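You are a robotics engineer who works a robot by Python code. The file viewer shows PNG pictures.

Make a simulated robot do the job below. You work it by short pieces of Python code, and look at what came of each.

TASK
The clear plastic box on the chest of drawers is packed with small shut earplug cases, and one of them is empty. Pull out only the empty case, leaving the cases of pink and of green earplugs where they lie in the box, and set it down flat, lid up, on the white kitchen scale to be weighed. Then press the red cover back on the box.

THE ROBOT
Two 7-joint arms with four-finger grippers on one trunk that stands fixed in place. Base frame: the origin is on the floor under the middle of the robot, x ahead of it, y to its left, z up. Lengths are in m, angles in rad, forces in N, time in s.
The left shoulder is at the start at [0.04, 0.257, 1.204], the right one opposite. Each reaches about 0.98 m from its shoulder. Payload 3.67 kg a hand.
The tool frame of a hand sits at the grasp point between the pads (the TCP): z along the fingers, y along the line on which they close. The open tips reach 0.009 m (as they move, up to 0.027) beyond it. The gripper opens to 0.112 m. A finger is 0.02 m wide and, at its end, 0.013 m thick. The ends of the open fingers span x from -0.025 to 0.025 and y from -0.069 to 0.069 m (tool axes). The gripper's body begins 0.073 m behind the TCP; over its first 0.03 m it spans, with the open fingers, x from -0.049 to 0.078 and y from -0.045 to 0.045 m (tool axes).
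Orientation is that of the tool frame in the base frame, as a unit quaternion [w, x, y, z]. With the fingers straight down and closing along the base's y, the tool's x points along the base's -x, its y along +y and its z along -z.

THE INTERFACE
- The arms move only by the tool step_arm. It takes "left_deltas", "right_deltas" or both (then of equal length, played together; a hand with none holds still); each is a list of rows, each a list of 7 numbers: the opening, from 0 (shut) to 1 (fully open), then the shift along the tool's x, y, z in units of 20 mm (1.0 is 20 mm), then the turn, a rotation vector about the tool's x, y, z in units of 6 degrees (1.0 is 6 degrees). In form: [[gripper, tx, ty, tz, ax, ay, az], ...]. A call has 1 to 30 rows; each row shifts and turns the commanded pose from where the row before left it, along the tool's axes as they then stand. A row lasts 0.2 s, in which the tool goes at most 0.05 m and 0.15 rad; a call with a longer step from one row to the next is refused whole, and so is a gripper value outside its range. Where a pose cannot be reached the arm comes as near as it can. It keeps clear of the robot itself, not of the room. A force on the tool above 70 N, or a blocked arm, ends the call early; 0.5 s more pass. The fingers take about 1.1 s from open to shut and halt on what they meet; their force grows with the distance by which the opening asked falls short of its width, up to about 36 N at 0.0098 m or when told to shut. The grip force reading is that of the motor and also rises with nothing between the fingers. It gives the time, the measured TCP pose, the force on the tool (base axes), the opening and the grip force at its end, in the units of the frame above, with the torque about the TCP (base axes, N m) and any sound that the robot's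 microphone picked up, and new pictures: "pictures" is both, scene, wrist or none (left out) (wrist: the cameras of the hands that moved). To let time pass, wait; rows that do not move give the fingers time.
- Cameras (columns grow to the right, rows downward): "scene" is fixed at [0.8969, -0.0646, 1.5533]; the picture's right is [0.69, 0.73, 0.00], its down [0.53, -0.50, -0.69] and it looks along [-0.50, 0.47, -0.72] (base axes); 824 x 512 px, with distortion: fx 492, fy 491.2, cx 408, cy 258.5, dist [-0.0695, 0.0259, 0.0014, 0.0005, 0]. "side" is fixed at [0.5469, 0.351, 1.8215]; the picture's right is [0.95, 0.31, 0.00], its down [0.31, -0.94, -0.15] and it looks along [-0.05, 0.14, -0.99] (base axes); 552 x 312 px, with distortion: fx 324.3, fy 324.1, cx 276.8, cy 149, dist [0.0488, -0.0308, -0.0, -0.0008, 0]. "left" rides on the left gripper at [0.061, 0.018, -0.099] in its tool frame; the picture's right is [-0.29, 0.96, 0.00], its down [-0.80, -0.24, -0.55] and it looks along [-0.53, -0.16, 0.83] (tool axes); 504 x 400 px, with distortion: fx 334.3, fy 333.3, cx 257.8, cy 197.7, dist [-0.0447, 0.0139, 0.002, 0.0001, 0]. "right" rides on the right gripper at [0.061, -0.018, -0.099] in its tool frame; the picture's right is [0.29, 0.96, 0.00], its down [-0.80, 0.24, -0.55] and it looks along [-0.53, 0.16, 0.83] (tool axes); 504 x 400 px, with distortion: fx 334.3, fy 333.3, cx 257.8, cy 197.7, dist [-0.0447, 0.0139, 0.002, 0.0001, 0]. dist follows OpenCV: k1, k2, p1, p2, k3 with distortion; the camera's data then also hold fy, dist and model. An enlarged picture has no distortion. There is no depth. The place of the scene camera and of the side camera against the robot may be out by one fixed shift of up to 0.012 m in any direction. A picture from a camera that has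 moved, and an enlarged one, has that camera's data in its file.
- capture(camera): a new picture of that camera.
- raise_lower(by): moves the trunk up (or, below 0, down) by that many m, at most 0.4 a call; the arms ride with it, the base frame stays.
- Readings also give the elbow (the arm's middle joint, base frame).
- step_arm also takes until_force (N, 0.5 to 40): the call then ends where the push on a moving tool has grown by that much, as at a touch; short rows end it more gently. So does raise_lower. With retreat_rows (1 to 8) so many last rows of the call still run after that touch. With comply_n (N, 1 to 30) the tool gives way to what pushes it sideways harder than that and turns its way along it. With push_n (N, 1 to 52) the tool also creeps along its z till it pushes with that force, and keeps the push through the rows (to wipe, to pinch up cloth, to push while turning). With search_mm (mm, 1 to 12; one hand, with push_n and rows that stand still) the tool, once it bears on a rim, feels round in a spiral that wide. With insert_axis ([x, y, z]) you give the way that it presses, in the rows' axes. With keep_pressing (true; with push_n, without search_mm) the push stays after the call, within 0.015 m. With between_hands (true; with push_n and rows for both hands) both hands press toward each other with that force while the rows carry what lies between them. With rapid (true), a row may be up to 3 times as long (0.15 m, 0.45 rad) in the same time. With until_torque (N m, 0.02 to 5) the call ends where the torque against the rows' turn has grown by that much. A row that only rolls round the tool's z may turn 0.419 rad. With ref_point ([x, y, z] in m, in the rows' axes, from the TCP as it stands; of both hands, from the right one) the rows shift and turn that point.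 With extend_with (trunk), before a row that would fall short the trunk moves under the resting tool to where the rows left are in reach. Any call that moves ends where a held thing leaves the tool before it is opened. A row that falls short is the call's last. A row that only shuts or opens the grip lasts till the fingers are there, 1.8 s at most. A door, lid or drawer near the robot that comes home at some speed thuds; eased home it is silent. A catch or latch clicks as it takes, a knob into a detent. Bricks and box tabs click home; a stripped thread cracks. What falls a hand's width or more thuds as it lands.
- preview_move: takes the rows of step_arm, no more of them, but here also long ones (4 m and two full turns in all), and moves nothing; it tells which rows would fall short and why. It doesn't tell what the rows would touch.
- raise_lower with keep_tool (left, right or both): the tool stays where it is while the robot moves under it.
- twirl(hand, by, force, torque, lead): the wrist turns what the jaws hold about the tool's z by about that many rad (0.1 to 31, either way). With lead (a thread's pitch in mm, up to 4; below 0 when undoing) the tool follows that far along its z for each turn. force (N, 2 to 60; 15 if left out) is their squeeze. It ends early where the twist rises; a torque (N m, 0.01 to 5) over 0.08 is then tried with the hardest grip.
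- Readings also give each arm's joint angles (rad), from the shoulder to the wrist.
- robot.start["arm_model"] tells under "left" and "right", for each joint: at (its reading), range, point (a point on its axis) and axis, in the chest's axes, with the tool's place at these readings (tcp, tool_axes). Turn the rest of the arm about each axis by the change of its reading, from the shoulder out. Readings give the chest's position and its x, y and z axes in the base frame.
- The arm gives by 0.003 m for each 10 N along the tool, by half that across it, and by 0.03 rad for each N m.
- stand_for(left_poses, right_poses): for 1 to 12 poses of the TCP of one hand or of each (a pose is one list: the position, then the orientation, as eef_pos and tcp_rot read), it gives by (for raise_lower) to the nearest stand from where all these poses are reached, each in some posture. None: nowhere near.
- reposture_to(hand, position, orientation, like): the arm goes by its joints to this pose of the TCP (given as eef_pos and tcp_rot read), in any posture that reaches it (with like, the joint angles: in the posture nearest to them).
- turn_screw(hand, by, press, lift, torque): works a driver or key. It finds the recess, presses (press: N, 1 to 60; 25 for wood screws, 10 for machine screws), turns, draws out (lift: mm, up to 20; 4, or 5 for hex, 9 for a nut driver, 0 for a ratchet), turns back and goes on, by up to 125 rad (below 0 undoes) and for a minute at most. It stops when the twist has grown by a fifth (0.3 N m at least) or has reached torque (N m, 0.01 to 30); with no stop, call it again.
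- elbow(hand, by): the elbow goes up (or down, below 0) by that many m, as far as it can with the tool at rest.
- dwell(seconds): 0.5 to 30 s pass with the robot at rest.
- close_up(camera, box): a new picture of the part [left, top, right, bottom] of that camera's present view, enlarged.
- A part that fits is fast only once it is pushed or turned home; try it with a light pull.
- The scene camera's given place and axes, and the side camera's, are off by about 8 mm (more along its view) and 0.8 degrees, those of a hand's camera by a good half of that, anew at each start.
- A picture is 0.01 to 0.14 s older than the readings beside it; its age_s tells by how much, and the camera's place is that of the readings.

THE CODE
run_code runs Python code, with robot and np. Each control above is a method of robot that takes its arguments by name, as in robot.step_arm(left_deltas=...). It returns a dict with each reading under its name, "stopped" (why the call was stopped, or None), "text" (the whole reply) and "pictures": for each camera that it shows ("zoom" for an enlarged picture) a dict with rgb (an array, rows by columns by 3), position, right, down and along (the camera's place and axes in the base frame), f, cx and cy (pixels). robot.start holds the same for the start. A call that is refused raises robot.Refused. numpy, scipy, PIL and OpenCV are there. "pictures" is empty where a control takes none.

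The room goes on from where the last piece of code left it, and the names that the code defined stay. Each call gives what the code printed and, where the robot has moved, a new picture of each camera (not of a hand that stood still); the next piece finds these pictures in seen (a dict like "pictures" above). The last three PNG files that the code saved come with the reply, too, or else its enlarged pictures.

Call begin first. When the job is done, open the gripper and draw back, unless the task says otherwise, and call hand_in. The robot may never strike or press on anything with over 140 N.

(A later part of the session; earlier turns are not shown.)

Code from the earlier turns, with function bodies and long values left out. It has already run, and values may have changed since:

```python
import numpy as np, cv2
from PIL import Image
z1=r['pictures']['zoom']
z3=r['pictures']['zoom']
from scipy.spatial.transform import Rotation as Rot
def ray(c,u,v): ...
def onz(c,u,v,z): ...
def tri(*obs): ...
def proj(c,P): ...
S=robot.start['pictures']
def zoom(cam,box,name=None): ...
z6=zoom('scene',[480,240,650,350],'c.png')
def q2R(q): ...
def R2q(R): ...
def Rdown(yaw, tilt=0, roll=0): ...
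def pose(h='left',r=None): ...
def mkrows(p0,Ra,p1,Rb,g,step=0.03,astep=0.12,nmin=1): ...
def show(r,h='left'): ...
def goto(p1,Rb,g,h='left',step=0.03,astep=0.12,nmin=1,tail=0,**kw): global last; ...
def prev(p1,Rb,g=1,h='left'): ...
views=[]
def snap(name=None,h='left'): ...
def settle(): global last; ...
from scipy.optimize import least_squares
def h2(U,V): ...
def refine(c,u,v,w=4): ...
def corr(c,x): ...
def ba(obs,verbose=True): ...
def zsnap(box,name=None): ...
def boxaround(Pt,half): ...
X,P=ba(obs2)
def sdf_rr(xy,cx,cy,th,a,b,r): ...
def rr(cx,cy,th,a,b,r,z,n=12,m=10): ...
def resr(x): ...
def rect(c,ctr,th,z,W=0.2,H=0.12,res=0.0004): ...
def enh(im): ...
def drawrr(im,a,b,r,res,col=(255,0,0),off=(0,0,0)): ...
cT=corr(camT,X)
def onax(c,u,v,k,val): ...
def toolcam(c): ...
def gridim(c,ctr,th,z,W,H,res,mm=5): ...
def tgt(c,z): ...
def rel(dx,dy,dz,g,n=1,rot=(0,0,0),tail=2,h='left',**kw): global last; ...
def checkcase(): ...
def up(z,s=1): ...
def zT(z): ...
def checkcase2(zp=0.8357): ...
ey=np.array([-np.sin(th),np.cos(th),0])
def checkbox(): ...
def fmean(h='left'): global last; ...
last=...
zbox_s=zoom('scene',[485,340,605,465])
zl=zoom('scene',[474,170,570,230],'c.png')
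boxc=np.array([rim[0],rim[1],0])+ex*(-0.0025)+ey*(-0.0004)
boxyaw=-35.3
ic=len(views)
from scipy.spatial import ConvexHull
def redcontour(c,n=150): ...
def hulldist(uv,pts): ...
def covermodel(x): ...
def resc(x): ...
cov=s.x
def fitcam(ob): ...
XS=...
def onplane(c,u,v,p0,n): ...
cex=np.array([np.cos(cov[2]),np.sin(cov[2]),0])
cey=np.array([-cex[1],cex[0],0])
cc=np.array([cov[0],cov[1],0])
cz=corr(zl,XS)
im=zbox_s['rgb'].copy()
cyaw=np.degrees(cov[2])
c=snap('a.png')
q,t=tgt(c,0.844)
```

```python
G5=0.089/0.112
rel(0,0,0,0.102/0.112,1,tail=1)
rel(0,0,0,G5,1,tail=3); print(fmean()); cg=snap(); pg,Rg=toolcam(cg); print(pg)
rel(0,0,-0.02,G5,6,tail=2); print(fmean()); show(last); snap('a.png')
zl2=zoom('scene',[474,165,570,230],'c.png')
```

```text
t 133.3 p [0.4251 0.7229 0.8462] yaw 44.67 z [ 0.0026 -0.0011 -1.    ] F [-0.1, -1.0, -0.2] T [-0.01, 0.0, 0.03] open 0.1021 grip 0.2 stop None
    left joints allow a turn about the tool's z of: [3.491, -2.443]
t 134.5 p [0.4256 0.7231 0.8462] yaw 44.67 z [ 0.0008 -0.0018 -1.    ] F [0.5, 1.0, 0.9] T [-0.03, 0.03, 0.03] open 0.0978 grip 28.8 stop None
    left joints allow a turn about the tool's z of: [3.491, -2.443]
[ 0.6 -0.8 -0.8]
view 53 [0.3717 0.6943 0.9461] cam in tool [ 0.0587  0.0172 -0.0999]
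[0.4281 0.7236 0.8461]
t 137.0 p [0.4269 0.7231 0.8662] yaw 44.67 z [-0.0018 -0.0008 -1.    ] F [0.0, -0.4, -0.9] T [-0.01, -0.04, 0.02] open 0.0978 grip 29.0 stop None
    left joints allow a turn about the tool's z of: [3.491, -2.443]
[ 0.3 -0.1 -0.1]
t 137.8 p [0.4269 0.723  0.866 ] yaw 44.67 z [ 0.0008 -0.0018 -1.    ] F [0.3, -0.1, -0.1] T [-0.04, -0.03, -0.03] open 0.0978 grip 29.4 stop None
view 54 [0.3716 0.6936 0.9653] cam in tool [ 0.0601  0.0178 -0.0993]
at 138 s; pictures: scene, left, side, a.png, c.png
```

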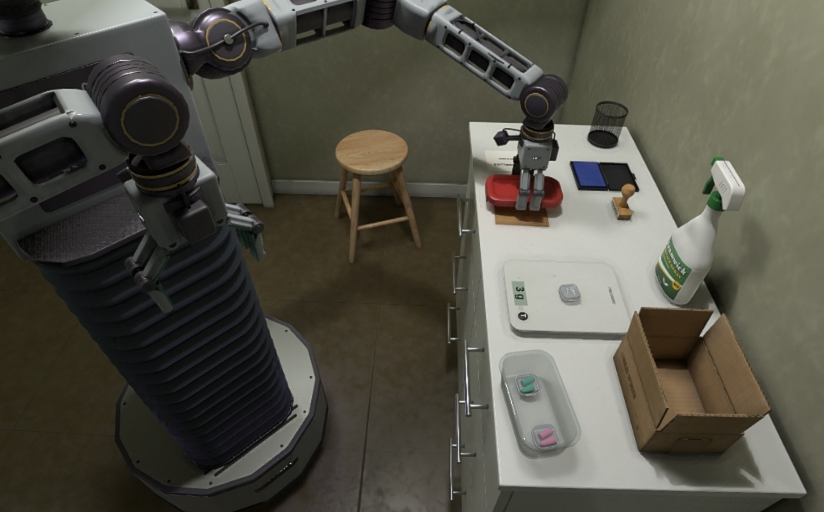

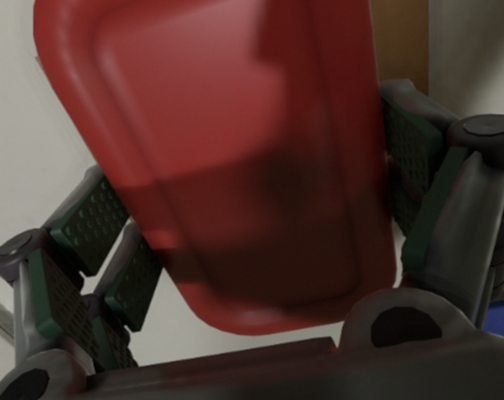

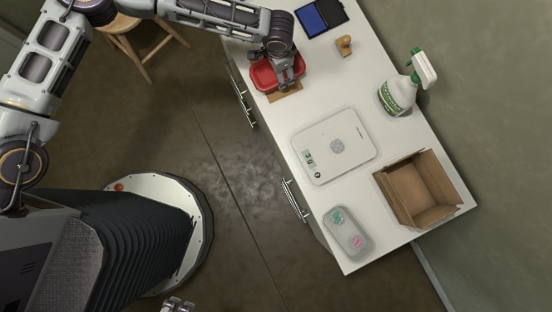

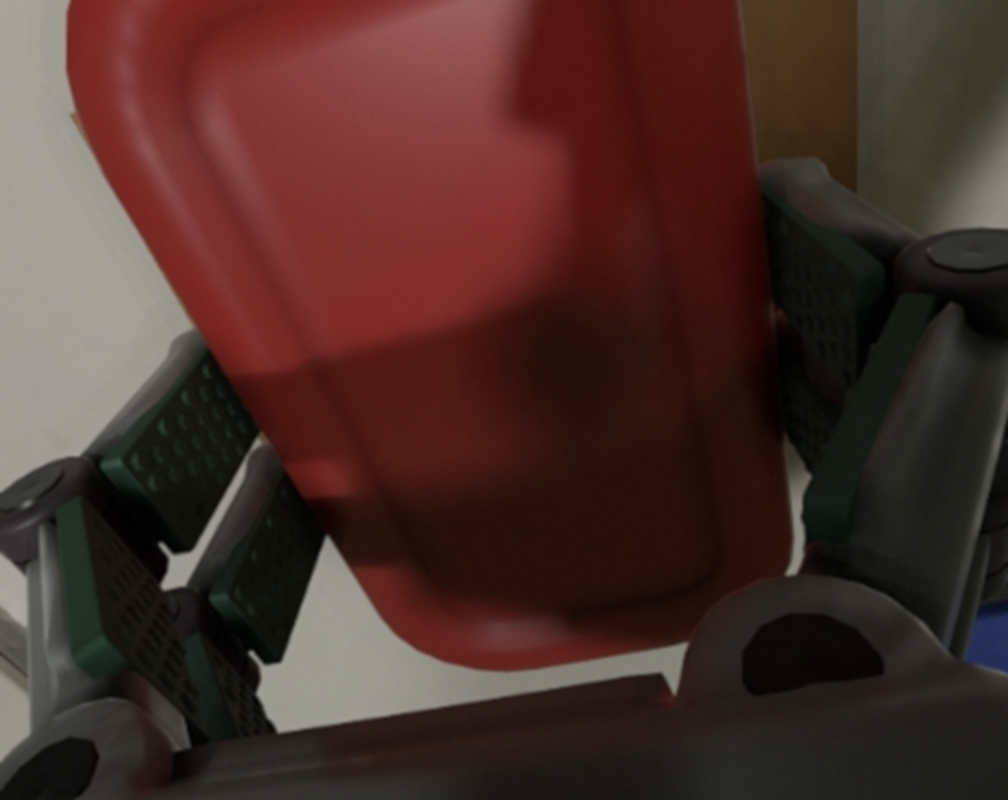

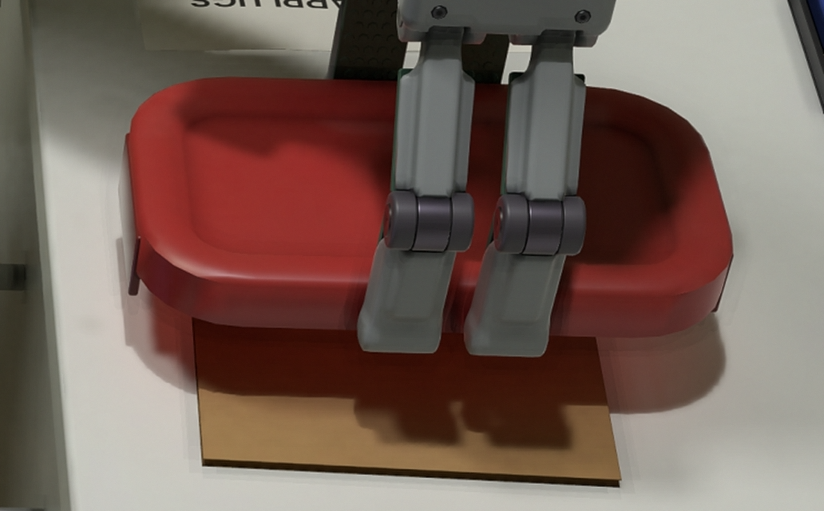

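```python
chold=views[-1]
cv_=[0,1,2,3,4,5,6,ic,51,52]
def redcontour2(c,n=150,thr=0.27):
    k=redcontour(c,3000)
    h=ConvexHull(k); d=hulldist(k,k); k=k[d>-0.7]
    return k[::max(1,len(k)//n)]
cont={i:redcontour2(views[i]) for i in cv_}
def resc(x):
    M=covermodel(x[:9]); e=[]
    for j,i in enumerate(cv_):
        c=corr(views[i],X); c['position']=c['position']+x[9+3*j:12+3*j]
        e.append(hulldist(proj(c,M),cont[i])*0.3)
    return np.concatenate(e+[[(x[8]-0.003)*300,(x[6]-0.831)*1000,(x[4]-0.049)*2000],x[9:]/0.0006])
s=least_squares(resc,np.r_[cov,np.zeros(3*len(cv_))],loss='soft_l1',f_scale=0.5,x_scale=0.01)
cov2=s.x[:9]; print(cov2,np.degrees(cov2[2]),np.median(np.abs(s.fun)))
# in-hand fit: a level frame whose origin is the TCP
Ft=np.diag([-1.,1,-1])
cH=dict(cT); 
for k in ('position','right','down','along'): cH[k]=Ft@np.array(cT[k])
kk=redcontour2(chold,300)
def resh(x):
    y=cov2.copy(); y[:3]=x[:3]; y[6:8]+=x[3]-0.846
    return np.r_[hulldist(proj(cH,covermodel(y)),kk)*0.3,x[3]/0.0007]
s=least_squares(resh,np.zeros(4),loss='soft_l1',f_scale=0.3,x_scale=0.01); inh=s.x; print('in hand (level frame x fwd, y left)',inh,np.degrees(inh[2]),np.median(np.abs(s.fun))/0.3)
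rel(0,0,-0.10,G5,6,tail=0)
goto([0.60,0.50,0.98],Rdown(5),G5,step=0.025,astep=0.08)
goto([boxc[0],boxc[1],0.965],Rdown(boxyaw),G5,step=0.025,astep=0.08,tail=2); settle(); show(last); print(toolcam(snap()))
```

```text
[0.4255 0.7213 0.7797 0.0845 0.0489 0.0304 0.8307 0.8466 0.0026] 44.67621153993629 0.07806484959491797
in hand (level frame x fwd, y left) [-0.0022  0.0002 -0.0024  0.001 ] -0.13801473251405627 0.7588849209330562
t 139.4 p [0.4265 0.7236 0.9665] yaw 44.67 z [ 0.0008 -0.0018 -1.    ] F [-0.3, -0.7, 0.0] T [-0.02, -0.01, 0.01] open 0.0978 grip 28.7 stop None
    left joints allow a turn about the tool's z of: [3.491, -2.443]
t 142.3 p [0.6021 0.4978 0.9778] yaw 5.27 z [ 0.0059  0.0023 -1.    ] F [-0.1, 0.1, -0.2] T [0.01, -0.01, 0.01] open 0.0978 grip 28.9 stop None
    left joints allow a turn about the tool's z of: [3.316, -2.793]
t 145.8 p [0.766  0.3208 0.9666] yaw -35.38 z [-0.0044 -0.0007 -1.    ] F [-0.3, -0.1, 0.2] T [0.03, -0.02, 0.0] open 0.0978 grip 29.1 stop None
    left joints allow a turn about the tool's z of: [2.618, -3.491]
t 146.3 p [0.7657 0.3224 0.9672] yaw -35.38 z [-0.005  -0.0026 -1.    ] F [-1.2, -0.1, -0.1] T [-0.02, -0.01, -0.01] open 0.0978 grip 28.7 stop None
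view 55 [0.7278 0.3714 1.0666] cam in tool [ 0.0595  0.0175 -0.0993]
(array([0.7662, 0.321 , 0.9664]), array([[-0.8131,  0.5821, -0.004 ],
       [ 0.5821,  0.8131,  0.0013],
       [ 0.004 , -0.0013, -1.    ]]))
at 146 s; pictures: scene, left, side
```

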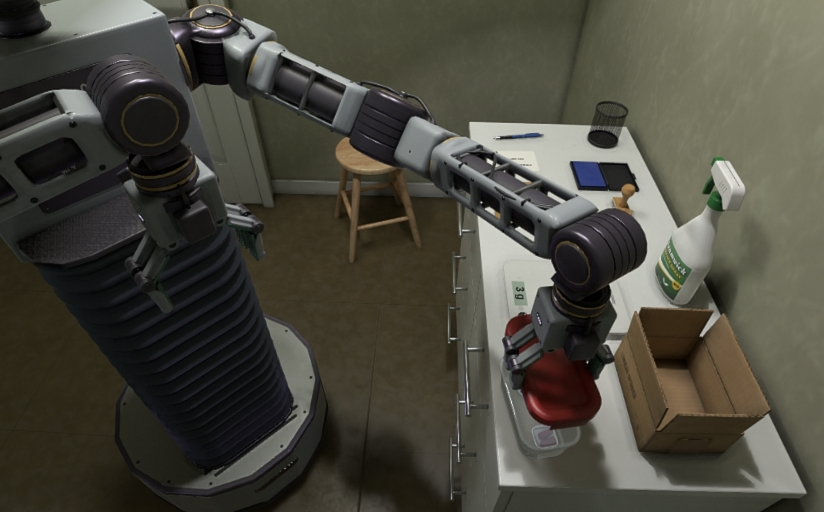

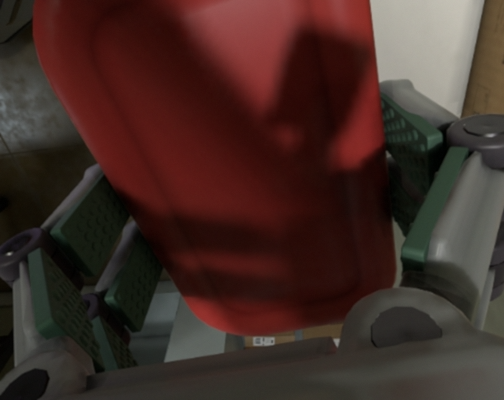

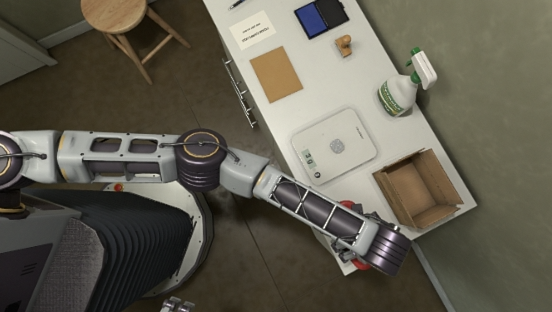

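```python
Rr=Rdown(48,-50); camp=boxc-ey*0.28+[0,0,0.895]
pr=camp-Rr@np.array([0.061,-0.018,-0.099]); print(pr,Rr, Rr@np.array([-0.53,0.16,0.83]),'wrist',pr-Rr[:,2]*0.22)
p0,Ra=pose('right'); print(p0)
mid=np.array([0.55,0.08,1.0])
rows=mkrows(p0,Ra,mid,Rr,1,0.04,0.14)+mkrows(mid,Rr,pr,Rr,1,0.04,0.14)
print(len(rows)); print(robot.preview_move(right_deltas=rows)['text'])
```

```text
[0.6686 0.1877 0.8781] [[-0.4301 -0.7431  0.5126]
 [-0.4777  0.6691  0.5693]
 [-0.766   0.     -0.6428]] [ 0.5345  0.8327 -0.1275] wrist [0.5558 0.0625 1.0195]
[0.4292 0.0232 1.1104]
15
every row is in reach
at 146 s; pictures: scene, side
```

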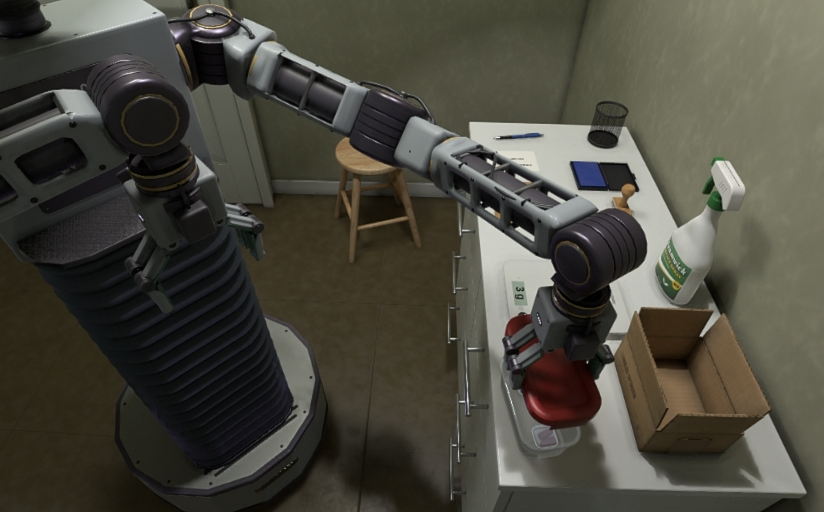

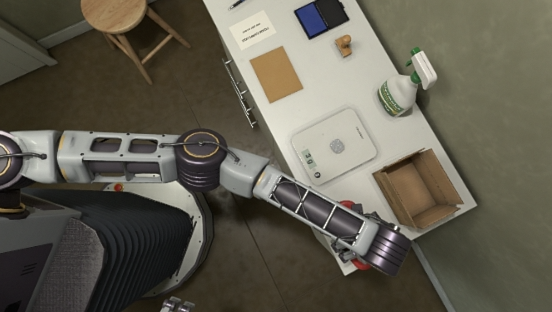

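```python
pr=pr+[0,0,-0.010]
goto(mid,Rr,1,h='right',step=0.03,astep=0.12)
goto(pr,Rr,1,h='right',step=0.025,tail=2); settle(); show(last,'right'); show(last); print(last['right_elbow'],last['chest position'])
def rectv(c,p0,e,W=0.24,H=0.14,res=0.00024,zc=0.88):
    xs=np.arange(-W/2,W/2,res)+res/2;ys=-(np.arange(-H/2,H/2,res)+res/2);xx,yy=np.meshgrid(xs,ys)
    Pw=np.array([p0[0],p0[1],zc])+xx[...,None]*e+yy[...,None]*np.array([0,0,1.])
    uv=proj(c,Pw.reshape(-1,3)).reshape(*xx.shape,2).astype(np.float32)
    return cv2.remap(np.ascontiguousarray(c['rgb']),uv[...,0],uv[...,1],cv2.INTER_CUBIC)
bt=np.radians(boxyaw); bx=np.array([np.cos(bt),np.sin(bt),0]); by=np.array([-bx[1],bx[0],0])
def sideview(name,zc=0.89,H=0.14):
    c=robot.capture(camera='right')['pictures']['right']
    uv=proj(c,np.array([boxc+bx*a+[0,0,z] for a in (-0.115,0.115) for z in (zc-H/2,zc+H/2)]))
    lo=np.clip(uv.min(0),0,[504,400]);hi=np.clip(uv.max(0),0,[504,400])
    z=zoom('right',[int(lo[0]),int(lo[1]),int(hi[0]),int(hi[1])])
    im=enh(rectv(z,boxc,bx,0.24,H,0.00024,zc)); Image.fromarray(im).save(name); return z
zr=sideview('a.png',0.9,0.16)
```

```text
t 149.3 p [0.5492 0.0791 1.0004] yaw 48.39 z [ 0.5149  0.5696 -0.6407] F [-1.1, -0.1, -0.4] T [0.01, 0.0, -0.02] open 0.1119 grip 0.1 stop None
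    right joints allow a turn about the tool's z of: [5.585, -1.92]
t 151.7 p [0.6678 0.1885 0.8676] yaw 47.77 z [ 0.5068  0.5733 -0.6438] F [0.0, 0.6, 0.7] T [0.01, -0.01, 0.01] open 0.1119 grip 0.1 stop None
    right joints allow a turn about the tool's z of: [3.84, -1.92]
t 152.2 p [0.6679 0.1889 0.8673] yaw 47.84 z [ 0.5078  0.5718 -0.6443] F [-0.8, -0.3, -0.3] T [0.01, 0.01, 0.01] open 0.1119 grip 0.1 stop None
t 152.2 p [0.7658 0.3226 0.9671] yaw -35.38 z [-0.005  -0.0026 -1.    ] F [-0.4, 0.0, -0.4] T [0.03, 0.02, -0.01] open 0.0978 grip 29.2 stop None
[0.3815, -0.2841, 1.1257] [0.0073, 0.002, 1.2075]
at 152 s; pictures: scene, right, side, a.png
```

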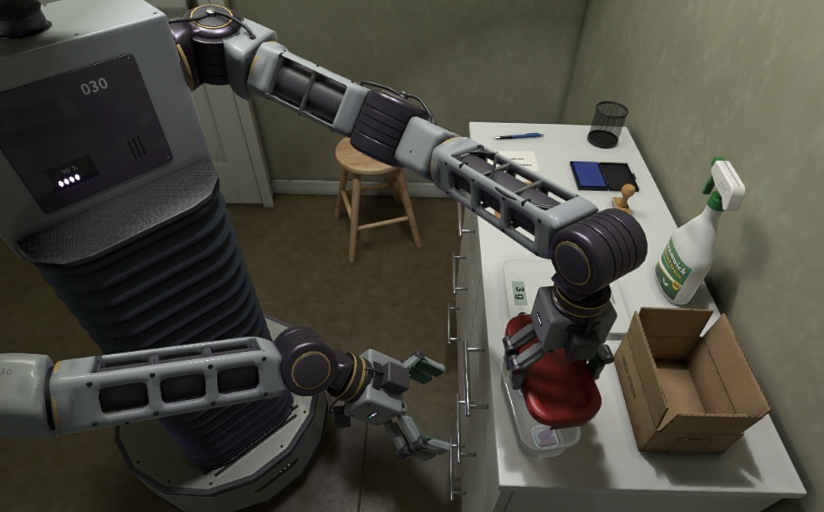

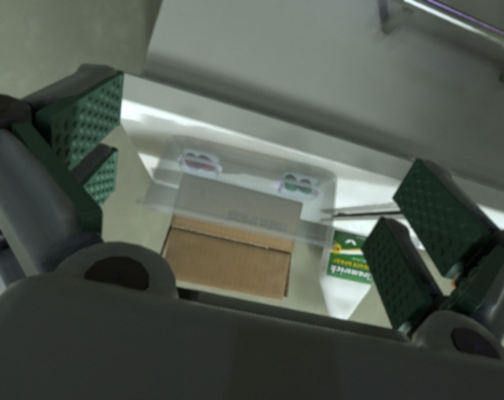

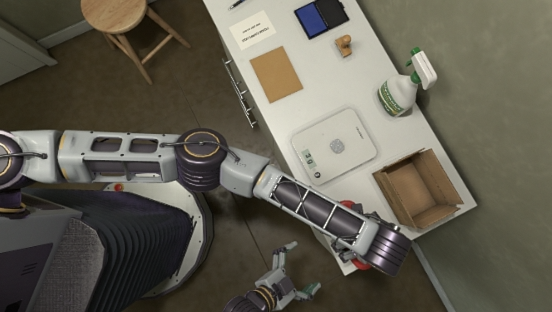

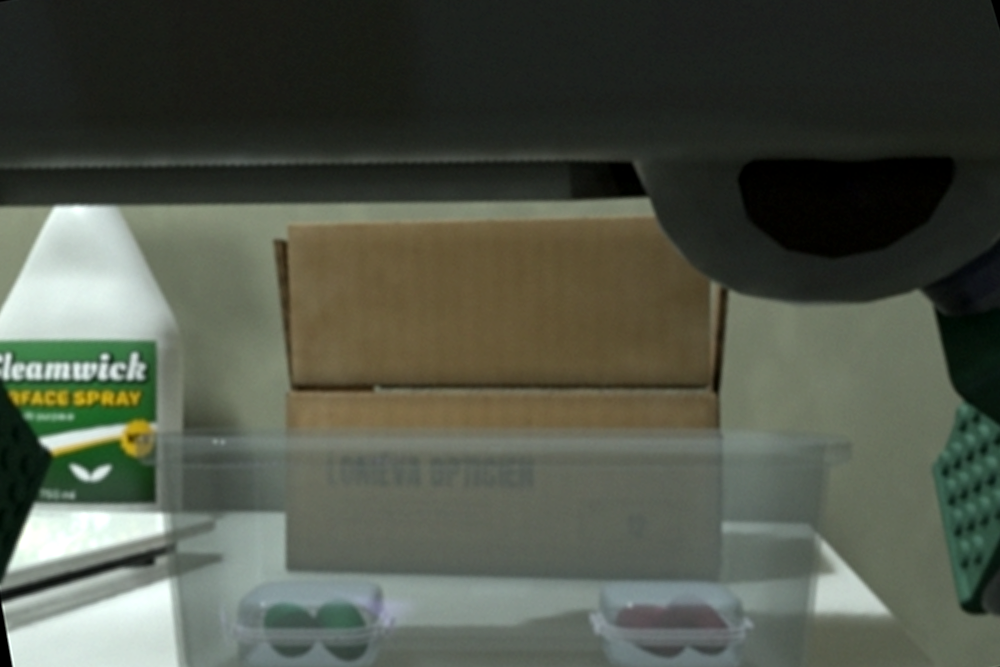

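```python
def est():
    c=robot.capture(camera='left')['pictures']['left']; p,R=toolcam(c); p2,R2=pose()
    pm=0.65*p+0.35*p2; Rm=Rot.from_matrix(np.stack([R,R2])).mean().as_matrix()
    d=pm-Ttar
    print('est',pm,'err box frame mm',np.round([d@bx*1e3,d@by*1e3],1),'yaw %.2f'%np.degrees(np.arctan2(-Rm[1,0],-Rm[0,0])),'tilt deg',np.degrees([Rm[:,2]@bx,Rm[:,2]@by]).round(2))
    return pm,Rm
Ttar=boxc+bx*0.0022-by*0.0002
pm,Rm=est()
d=Rm.T@(Ttar+[0,0,0.935]-pm); rel(*d,G5,4,rot=(0,0,-0.15),tail=2); settle(); pm,Rm=est()
d=Rm.T@(Ttar+[0,0,0.915]-pm); d[:2]*=0.5; rel(*d,G5,4,tail=2); settle(); pm,Rm=est()
zr=sideview('a.png',0.885,0.10)
zs=zoom('scene',[480,330,620,475],'b.png')
```

```text
est [0.7661 0.3216 0.9666] err box frame mm [-5.6  2.2] yaw -35.49 tilt deg [-0.19 -0.18]
t 154.3 p [0.7676 0.3143 0.9362] yaw -35.38 z [-0.0044 -0.0007 -1.    ] F [1.1, -0.2, -0.3] T [0.01, 0.02, -0.05] open 0.0978 grip 28.6 stop None
    left joints allow a turn about the tool's z of: [2.618, -3.491]
est [0.7689 0.315  0.9364] err box frame mm [ 0.5 -1.6] yaw -35.48 tilt deg [-0.2  -0.22]
t 156.0 p [0.7707 0.314  0.9129] yaw -35.39 z [-0.0063 -0.0001 -1.    ] F [0.4, 0.3, -0.3] T [0.0, 0.0, 0.02] open 0.0978 grip 28.9 stop None
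    left joints allow a turn about the tool's z of: [2.443, -3.491]
est [0.771  0.3134 0.9125] err box frame mm [ 3.1 -1.6] yaw -35.48 tilt deg [-0.18 -0.2 ]
at 157 s; pictures: scene, left, side, a.png, b.png
```

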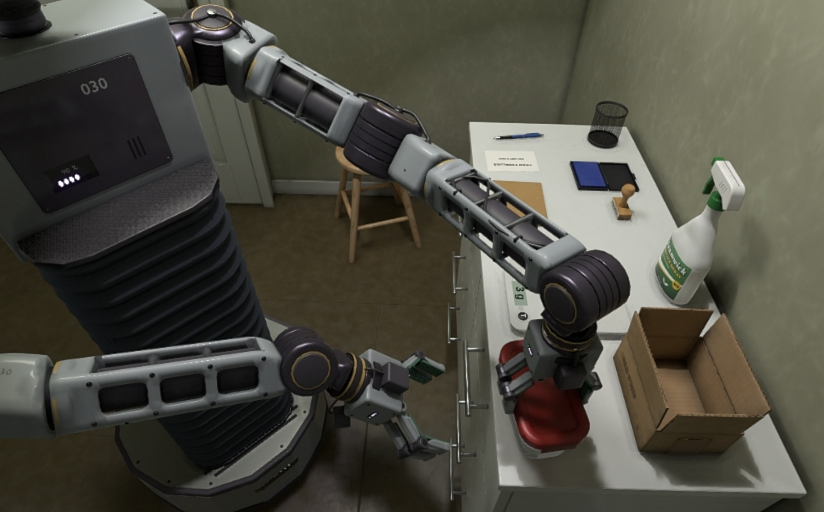

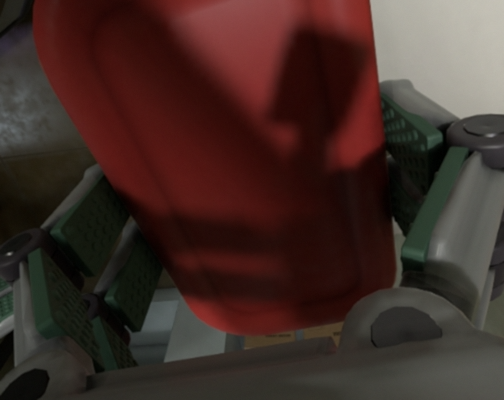

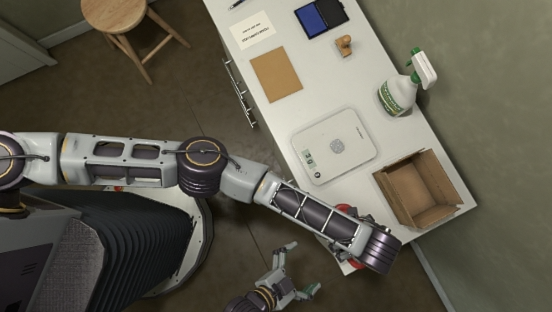

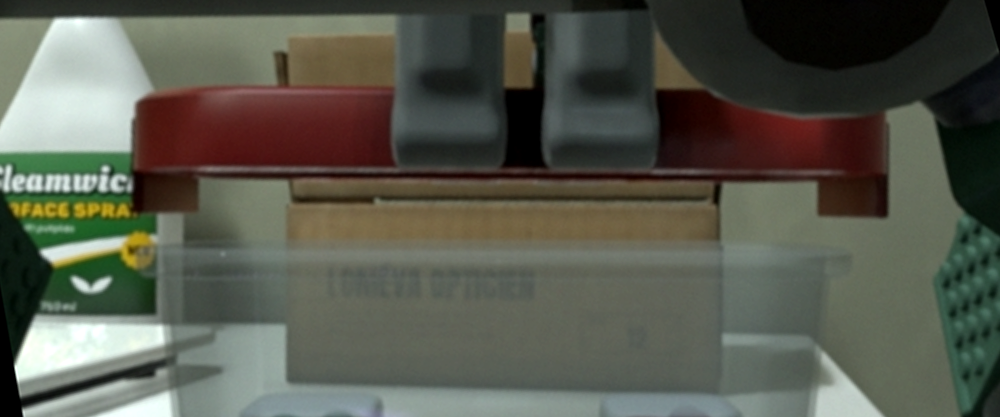

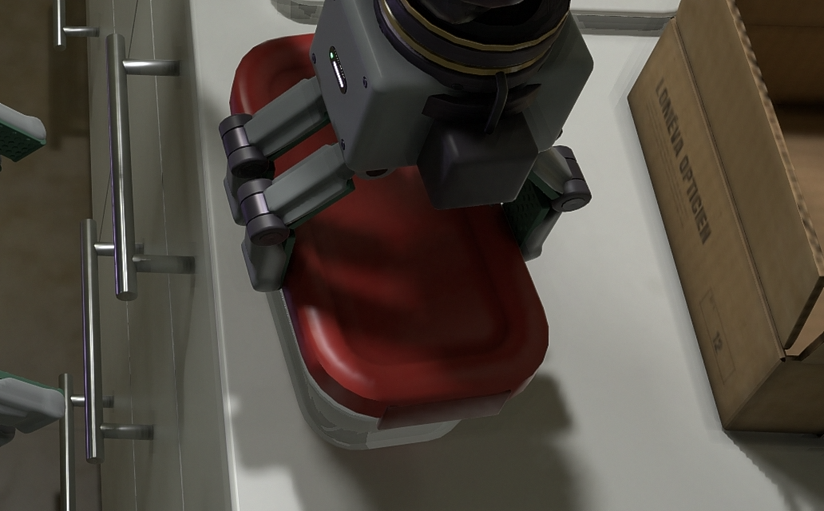

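```python
rel(0.003,0.0012,0.003,G5,3,tail=2); settle(); pm,Rm=est()
def ends(name,zc=0.885,H=0.05):
    c=robot.capture(camera='right')['pictures']['right']; ims=[]
    for a in (-0.08,0.085):
        ctr=boxc+bx*a
        uv=proj(c,np.array([ctr+bx*s_+[0,0,z] for s_ in (-0.03,0.03) for z in (zc-H/2,zc+H/2)]))
        lo=np.clip(uv.min(0),0,[504,400]);hi=np.clip(uv.max(0),0,[504,400])
        z=zoom('right',[int(lo[0]),int(lo[1]),int(hi[0]),int(hi[1])])
        ims.append(enh(rectv(z,ctr,bx,0.05,H,0.0001,zc)))
    Image.fromarray(np.hstack(ims)).save(name)
ends('a.png')
zs=zoom('scene',[490,390,600,462])
def overlay(zs,name):
    im=enh(zs['rgb']).copy(); c=corr(zs,XS); pm,Rm=est()
    ctr=pm+Rm@np.array([0.0022,0.0002,0]); t=np.arctan2(-Rm[1,0],-Rm[0,0])-0.0024
    for q in proj(c,rr(ctr[0],ctr[1],t,*cov2[3:6],ctr[2]-0.0145)): cv2.circle(im,(int(round(q[0])),int(round(q[1]))),1,(255,255,0),-1)
    for q in proj(c,rr(boxc[0],boxc[1],bt,0.081,0.045,0.027,0.8806)): cv2.circle(im,(int(round(q[0])),int(round(q[1]))),1,(0,0,255),-1)
    Image.fromarray(im).save(name)
overlay(zs,'b.png')
```

```text
t 157.6 p [0.7674 0.3171 0.9109] yaw -35.39 z [-0.0063 -0.0001 -1.    ] F [-0.5, 0.4, 0.0] T [0.01, 0.01, 0.03] open 0.0978 grip 28.8 stop None
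    left joints allow a turn about the tool's z of: [2.618, -3.491]
est [0.7684 0.3173 0.9106] err box frame mm [-1.3 -0. ] yaw -35.42 tilt deg [-0.21 -0.17]
est [0.7684 0.3173 0.9106] err box frame mm [-1.3 -0. ] yaw -35.42 tilt deg [-0.21 -0.17]
at 158 s; pictures: scene, left, side, a.png, b.png
```

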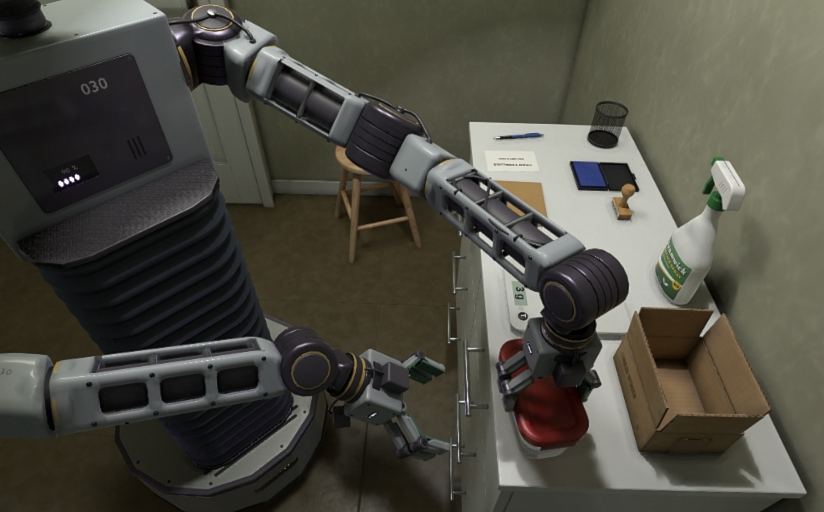

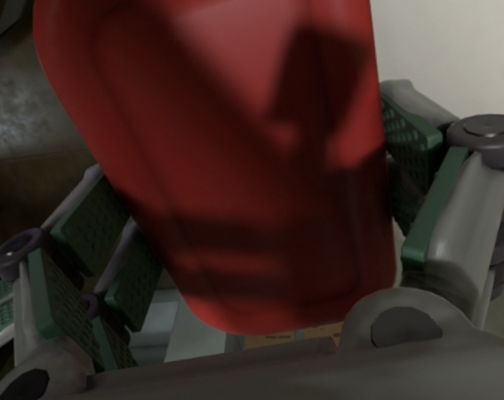

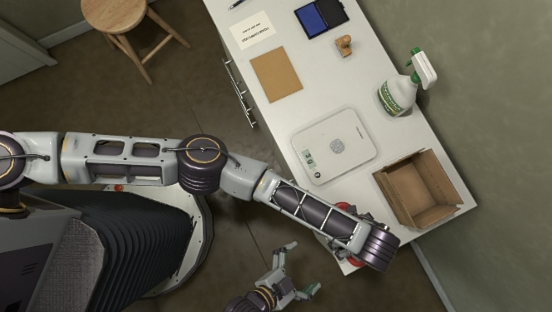

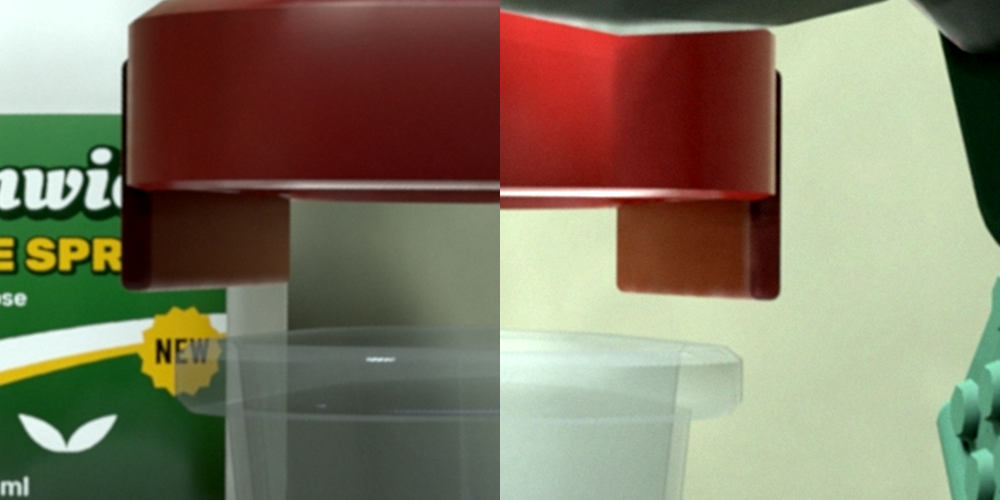

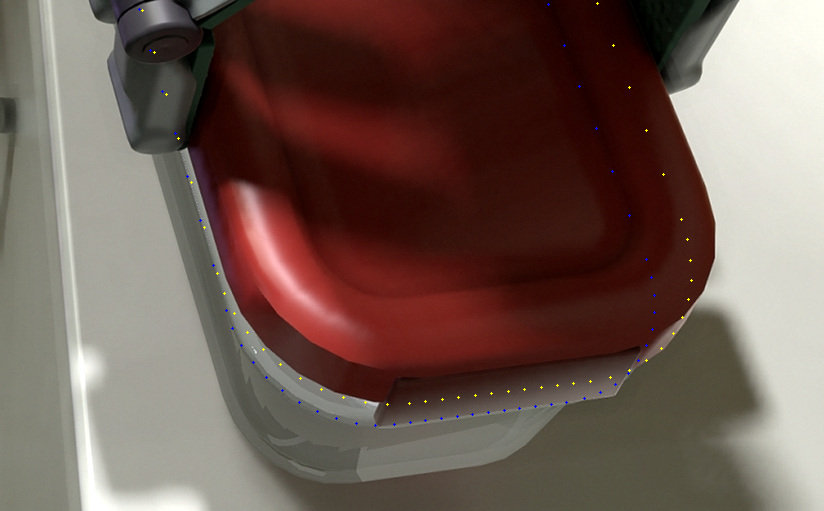

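```python
zs=zoom('scene',[490,335,605,465])
cz=corr(zs,XS)
k=redcontour(zs,3000); d=hulldist(k,k); k=k[d>-1.0]; k=k[::max(1,len(k)//200)]
pm,Rm=est(); ctr=pm+Rm@np.array([0.0022,0.0002,0])
def cm(x):
    y=cov2.copy(); y[:3]=x[:3]; y[6:8]+=x[3]-0.846
    M=covermodel(y); t=x[2]; e1=np.array([np.cos(t),np.sin(t),0]); e2=np.array([-e1[1],e1[0],0])
    tabs=[np.array([x[0],x[1],y[6]-0.009])+e1*a*(y[3]+0.0005)+e2*b*0.0265 for a in(-1,1) for b in (-1,1)]
    return np.vstack([M,tabs])
for wz in (0.0002,0.005):
    s=least_squares(lambda x:np.r_[hulldist(proj(cz,cm(x)),k),(x[3]-ctr[2]-0.0005)/wz],[ctr[0],ctr[1],bt,ctr[2]],loss='soft_l1',f_scale=0.5,x_scale=0.01)
    d=np.r_[s.x[:2],0]-boxc; print('cover vs box mm',d@bx*1e3,d@by*1e3,'yaw',np.degrees(s.x[2]),'z',s.x[3],np.median(abs(s.fun)))
im=enh(zs['rgb']).copy(); uv=proj(cz,cm(s.x)); h=uv[ConvexHull(uv).vertices]
cv2.polylines(im,[np.round(h*16).astype(np.int32)],True,(0,255,0),1,cv2.LINE_AA,4)
for q in k: cv2.circle(im,(int(round(q[0])),int(round(q[1]))),1,(255,255,0),-1)
Image.fromarray(im).save('a.png')
Image.fromarray(drawrr(enh(rect(corr(zbox_s,XS),boxc,bt,0.8806,0.2,0.12,0.0002)),0.081,0.045,0.027,0.0002)).save('b.png')
```

```text
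est [0.7684 0.3173 0.9106] err box frame mm [-1.3 -0. ] yaw -35.42 tilt deg [-0.21 -0.17]
cover vs box mm -4.53060572198335 0.44238435704982554 yaw -33.728179895696265 z 0.9105556270990794 2.6091581631114895
cover vs box mm -6.118748815102059 2.6536490160498367 yaw -34.49645022460903 z 0.9061214463580537 2.855061754659925
at 158 s; pictures: a.png, b.png
```

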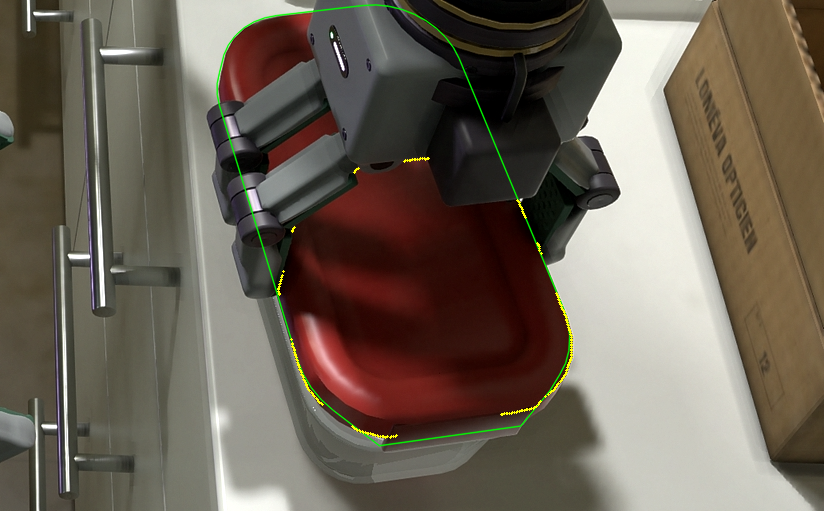

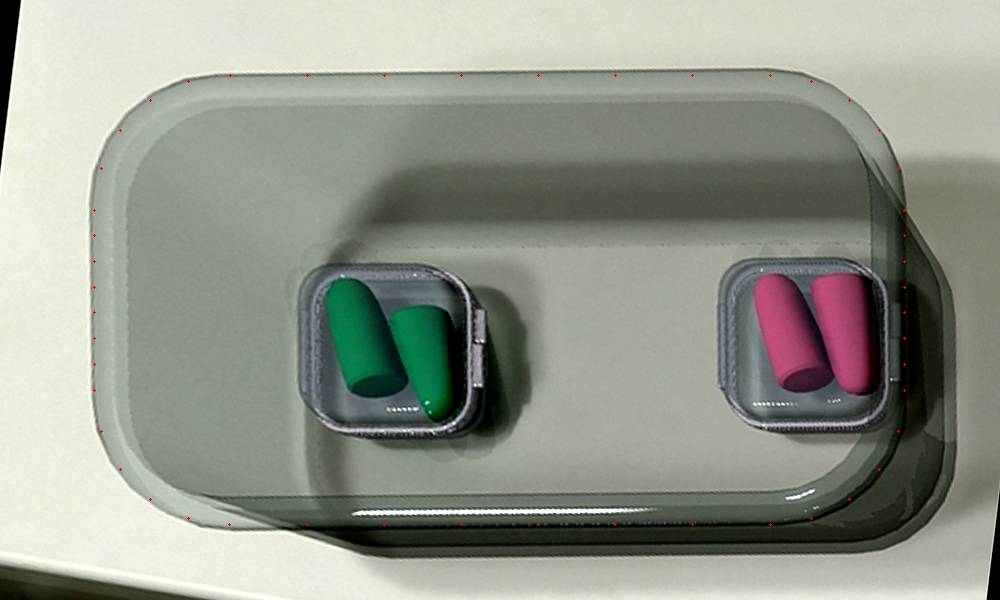

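```python
a=drawrr(enh(rect(cz,boxc,bt,0.896,0.2,0.12,0.0002)),*cov2[3:6],0.0002,(0,255,0))
b=drawrr(enh(rect(cz,boxc,bt,0.9095,0.2,0.12,0.0002)),*cov2[3:6],0.0002,(0,255,0))
Image.fromarray(a).save('a.png'); Image.fromarray(b).save('b.png')
```

```text
at 158 s; pictures: a.png, b.png
```

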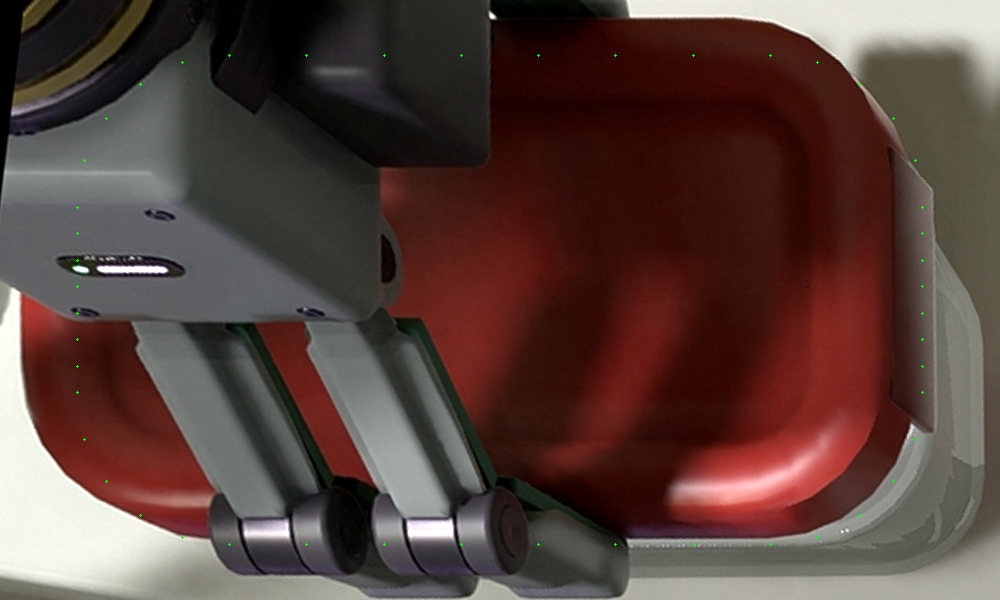

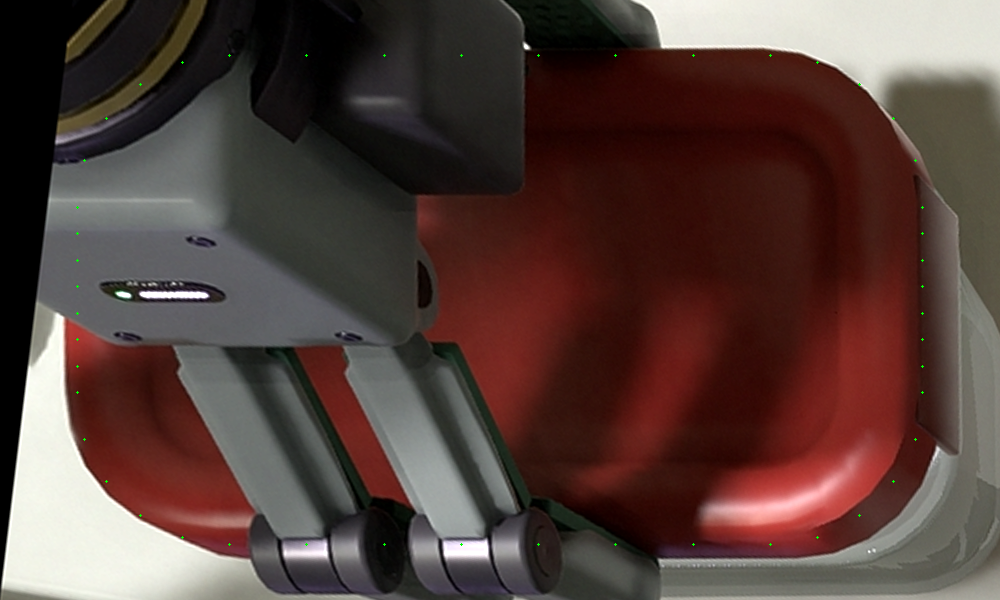

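```python
rel(-0.0005,-0.0004,0.003,G5,3,tail=2); pm,Rm=est(); ends('c.png')
rel(0,0,0.007,G5,7,tail=1,until_force=4); print(fmean()); pm,Rm=est()
ends('a.png')
zs=zoom('scene',[490,335,605,465]); cz=corr(zs,XS)
Image.fromarray(drawrr(enh(rect(cz,boxc,bt,pm[2]-0.0146,0.2,0.12,0.0002)),*cov2[3:6],0.0002,(0,255,0))).save('b.png')
```

```text
t 159.2 p [0.7681 0.3161 0.9063] yaw -35.38 z [-0.0044 -0.0007 -1.    ] F [-0.7, -0.6, 0.0] T [-0.02, -0.01, 0.04] open 0.0978 grip 28.9 stop None
    left joints allow a turn about the tool's z of: [2.443, -3.491]
est [0.7688 0.3155 0.9067] err box frame mm [ 0.1 -1.3] yaw -35.49 tilt deg [-0.21 -0.15]
t 161.0 p [0.7676 0.3174 0.9005] yaw -35.38 z [-0.0044 -0.0007 -1.    ] F [0.4, -0.1, -0.2] T [-0.01, 0.01, 0.0] open 0.0978 grip 28.8 stop None
    left joints allow a turn about the tool's z of: [2.443, -3.491]
[-1.1  0.  -0.2]
est [0.7683 0.3182 0.9004] err box frame mm [-1.9  0.6] yaw -35.45 tilt deg [-0.2  -0.25]
at 162 s; pictures: scene, left, side, c.png, a.png, b.png
```

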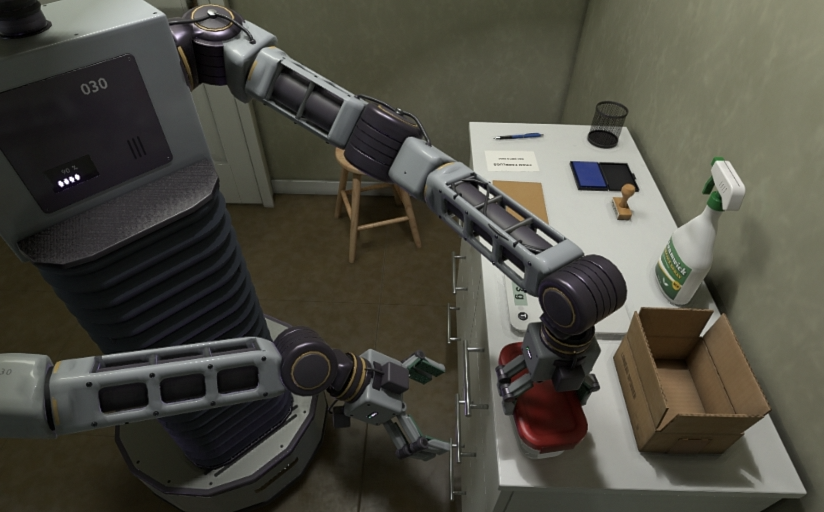

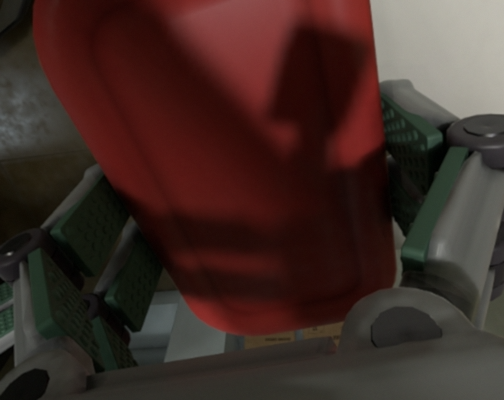

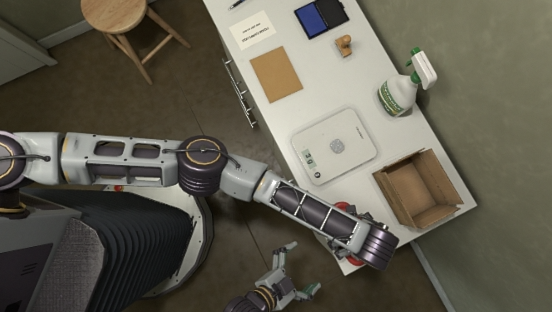

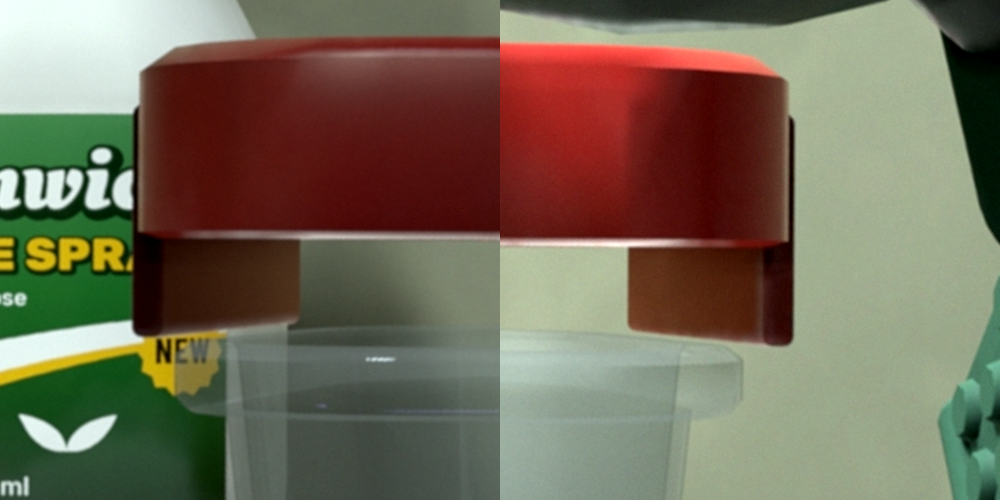

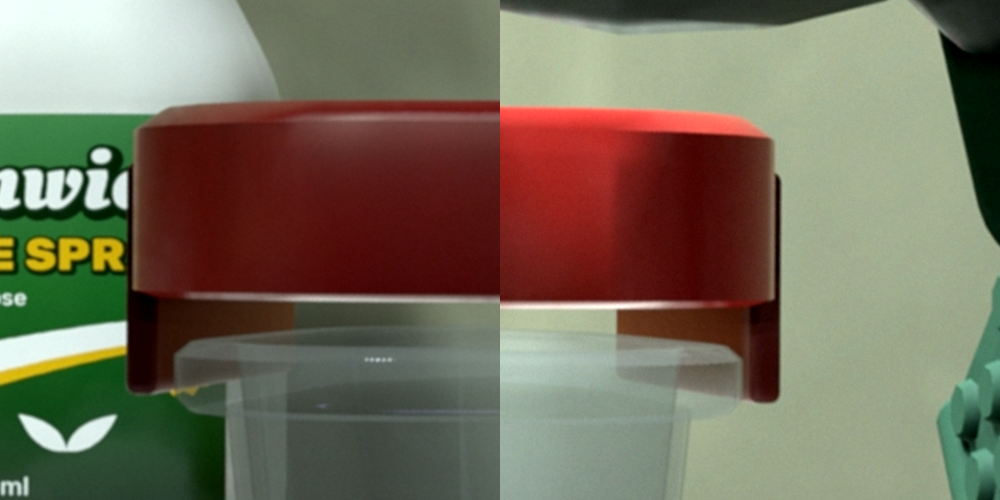

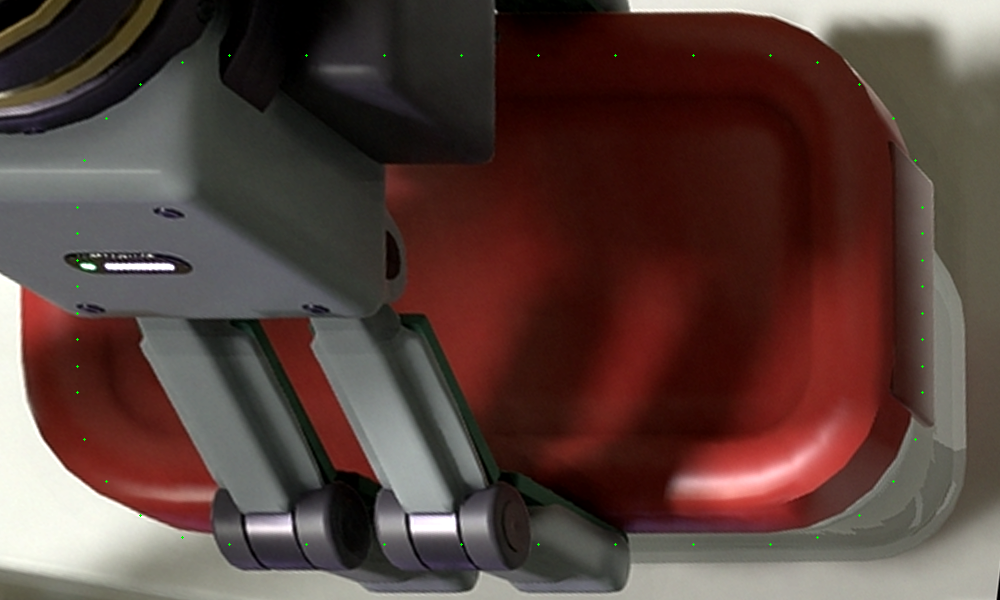

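```python
def scenerect(name):
    zs=zoom('scene',[490,335,605,465]); cz=corr(zs,XS)
    Image.fromarray(drawrr(enh(rect(cz,boxc,bt,pm[2]-0.0146,0.2,0.12,0.0002)),*cov2[3:6],0.0002,(0,255,0))).save(name)
rel(0,-0.001,0.0012,G5,2,tail=2); print(fmean()); pm,Rm=est()
ends('a.png'); scenerect('b.png')
```

```text
t 162.7 p [0.7683 0.3163 0.8994] yaw -35.39 z [-0.0063 -0.0001 -1.    ] F [0.6, 0.6, -0.4] T [-0.01, 0.01, -0.01] open 0.0978 grip 29.1 stop None
    left joints allow a turn about the tool's z of: [2.443, -3.491]
[0.6 0.3 0.6]
est [0.7683 0.3165 0.8993] err box frame mm [-0.9 -0.7] yaw -35.43 tilt deg [-0.18 -0.19]
at 164 s; pictures: scene, side, a.png, b.png
```

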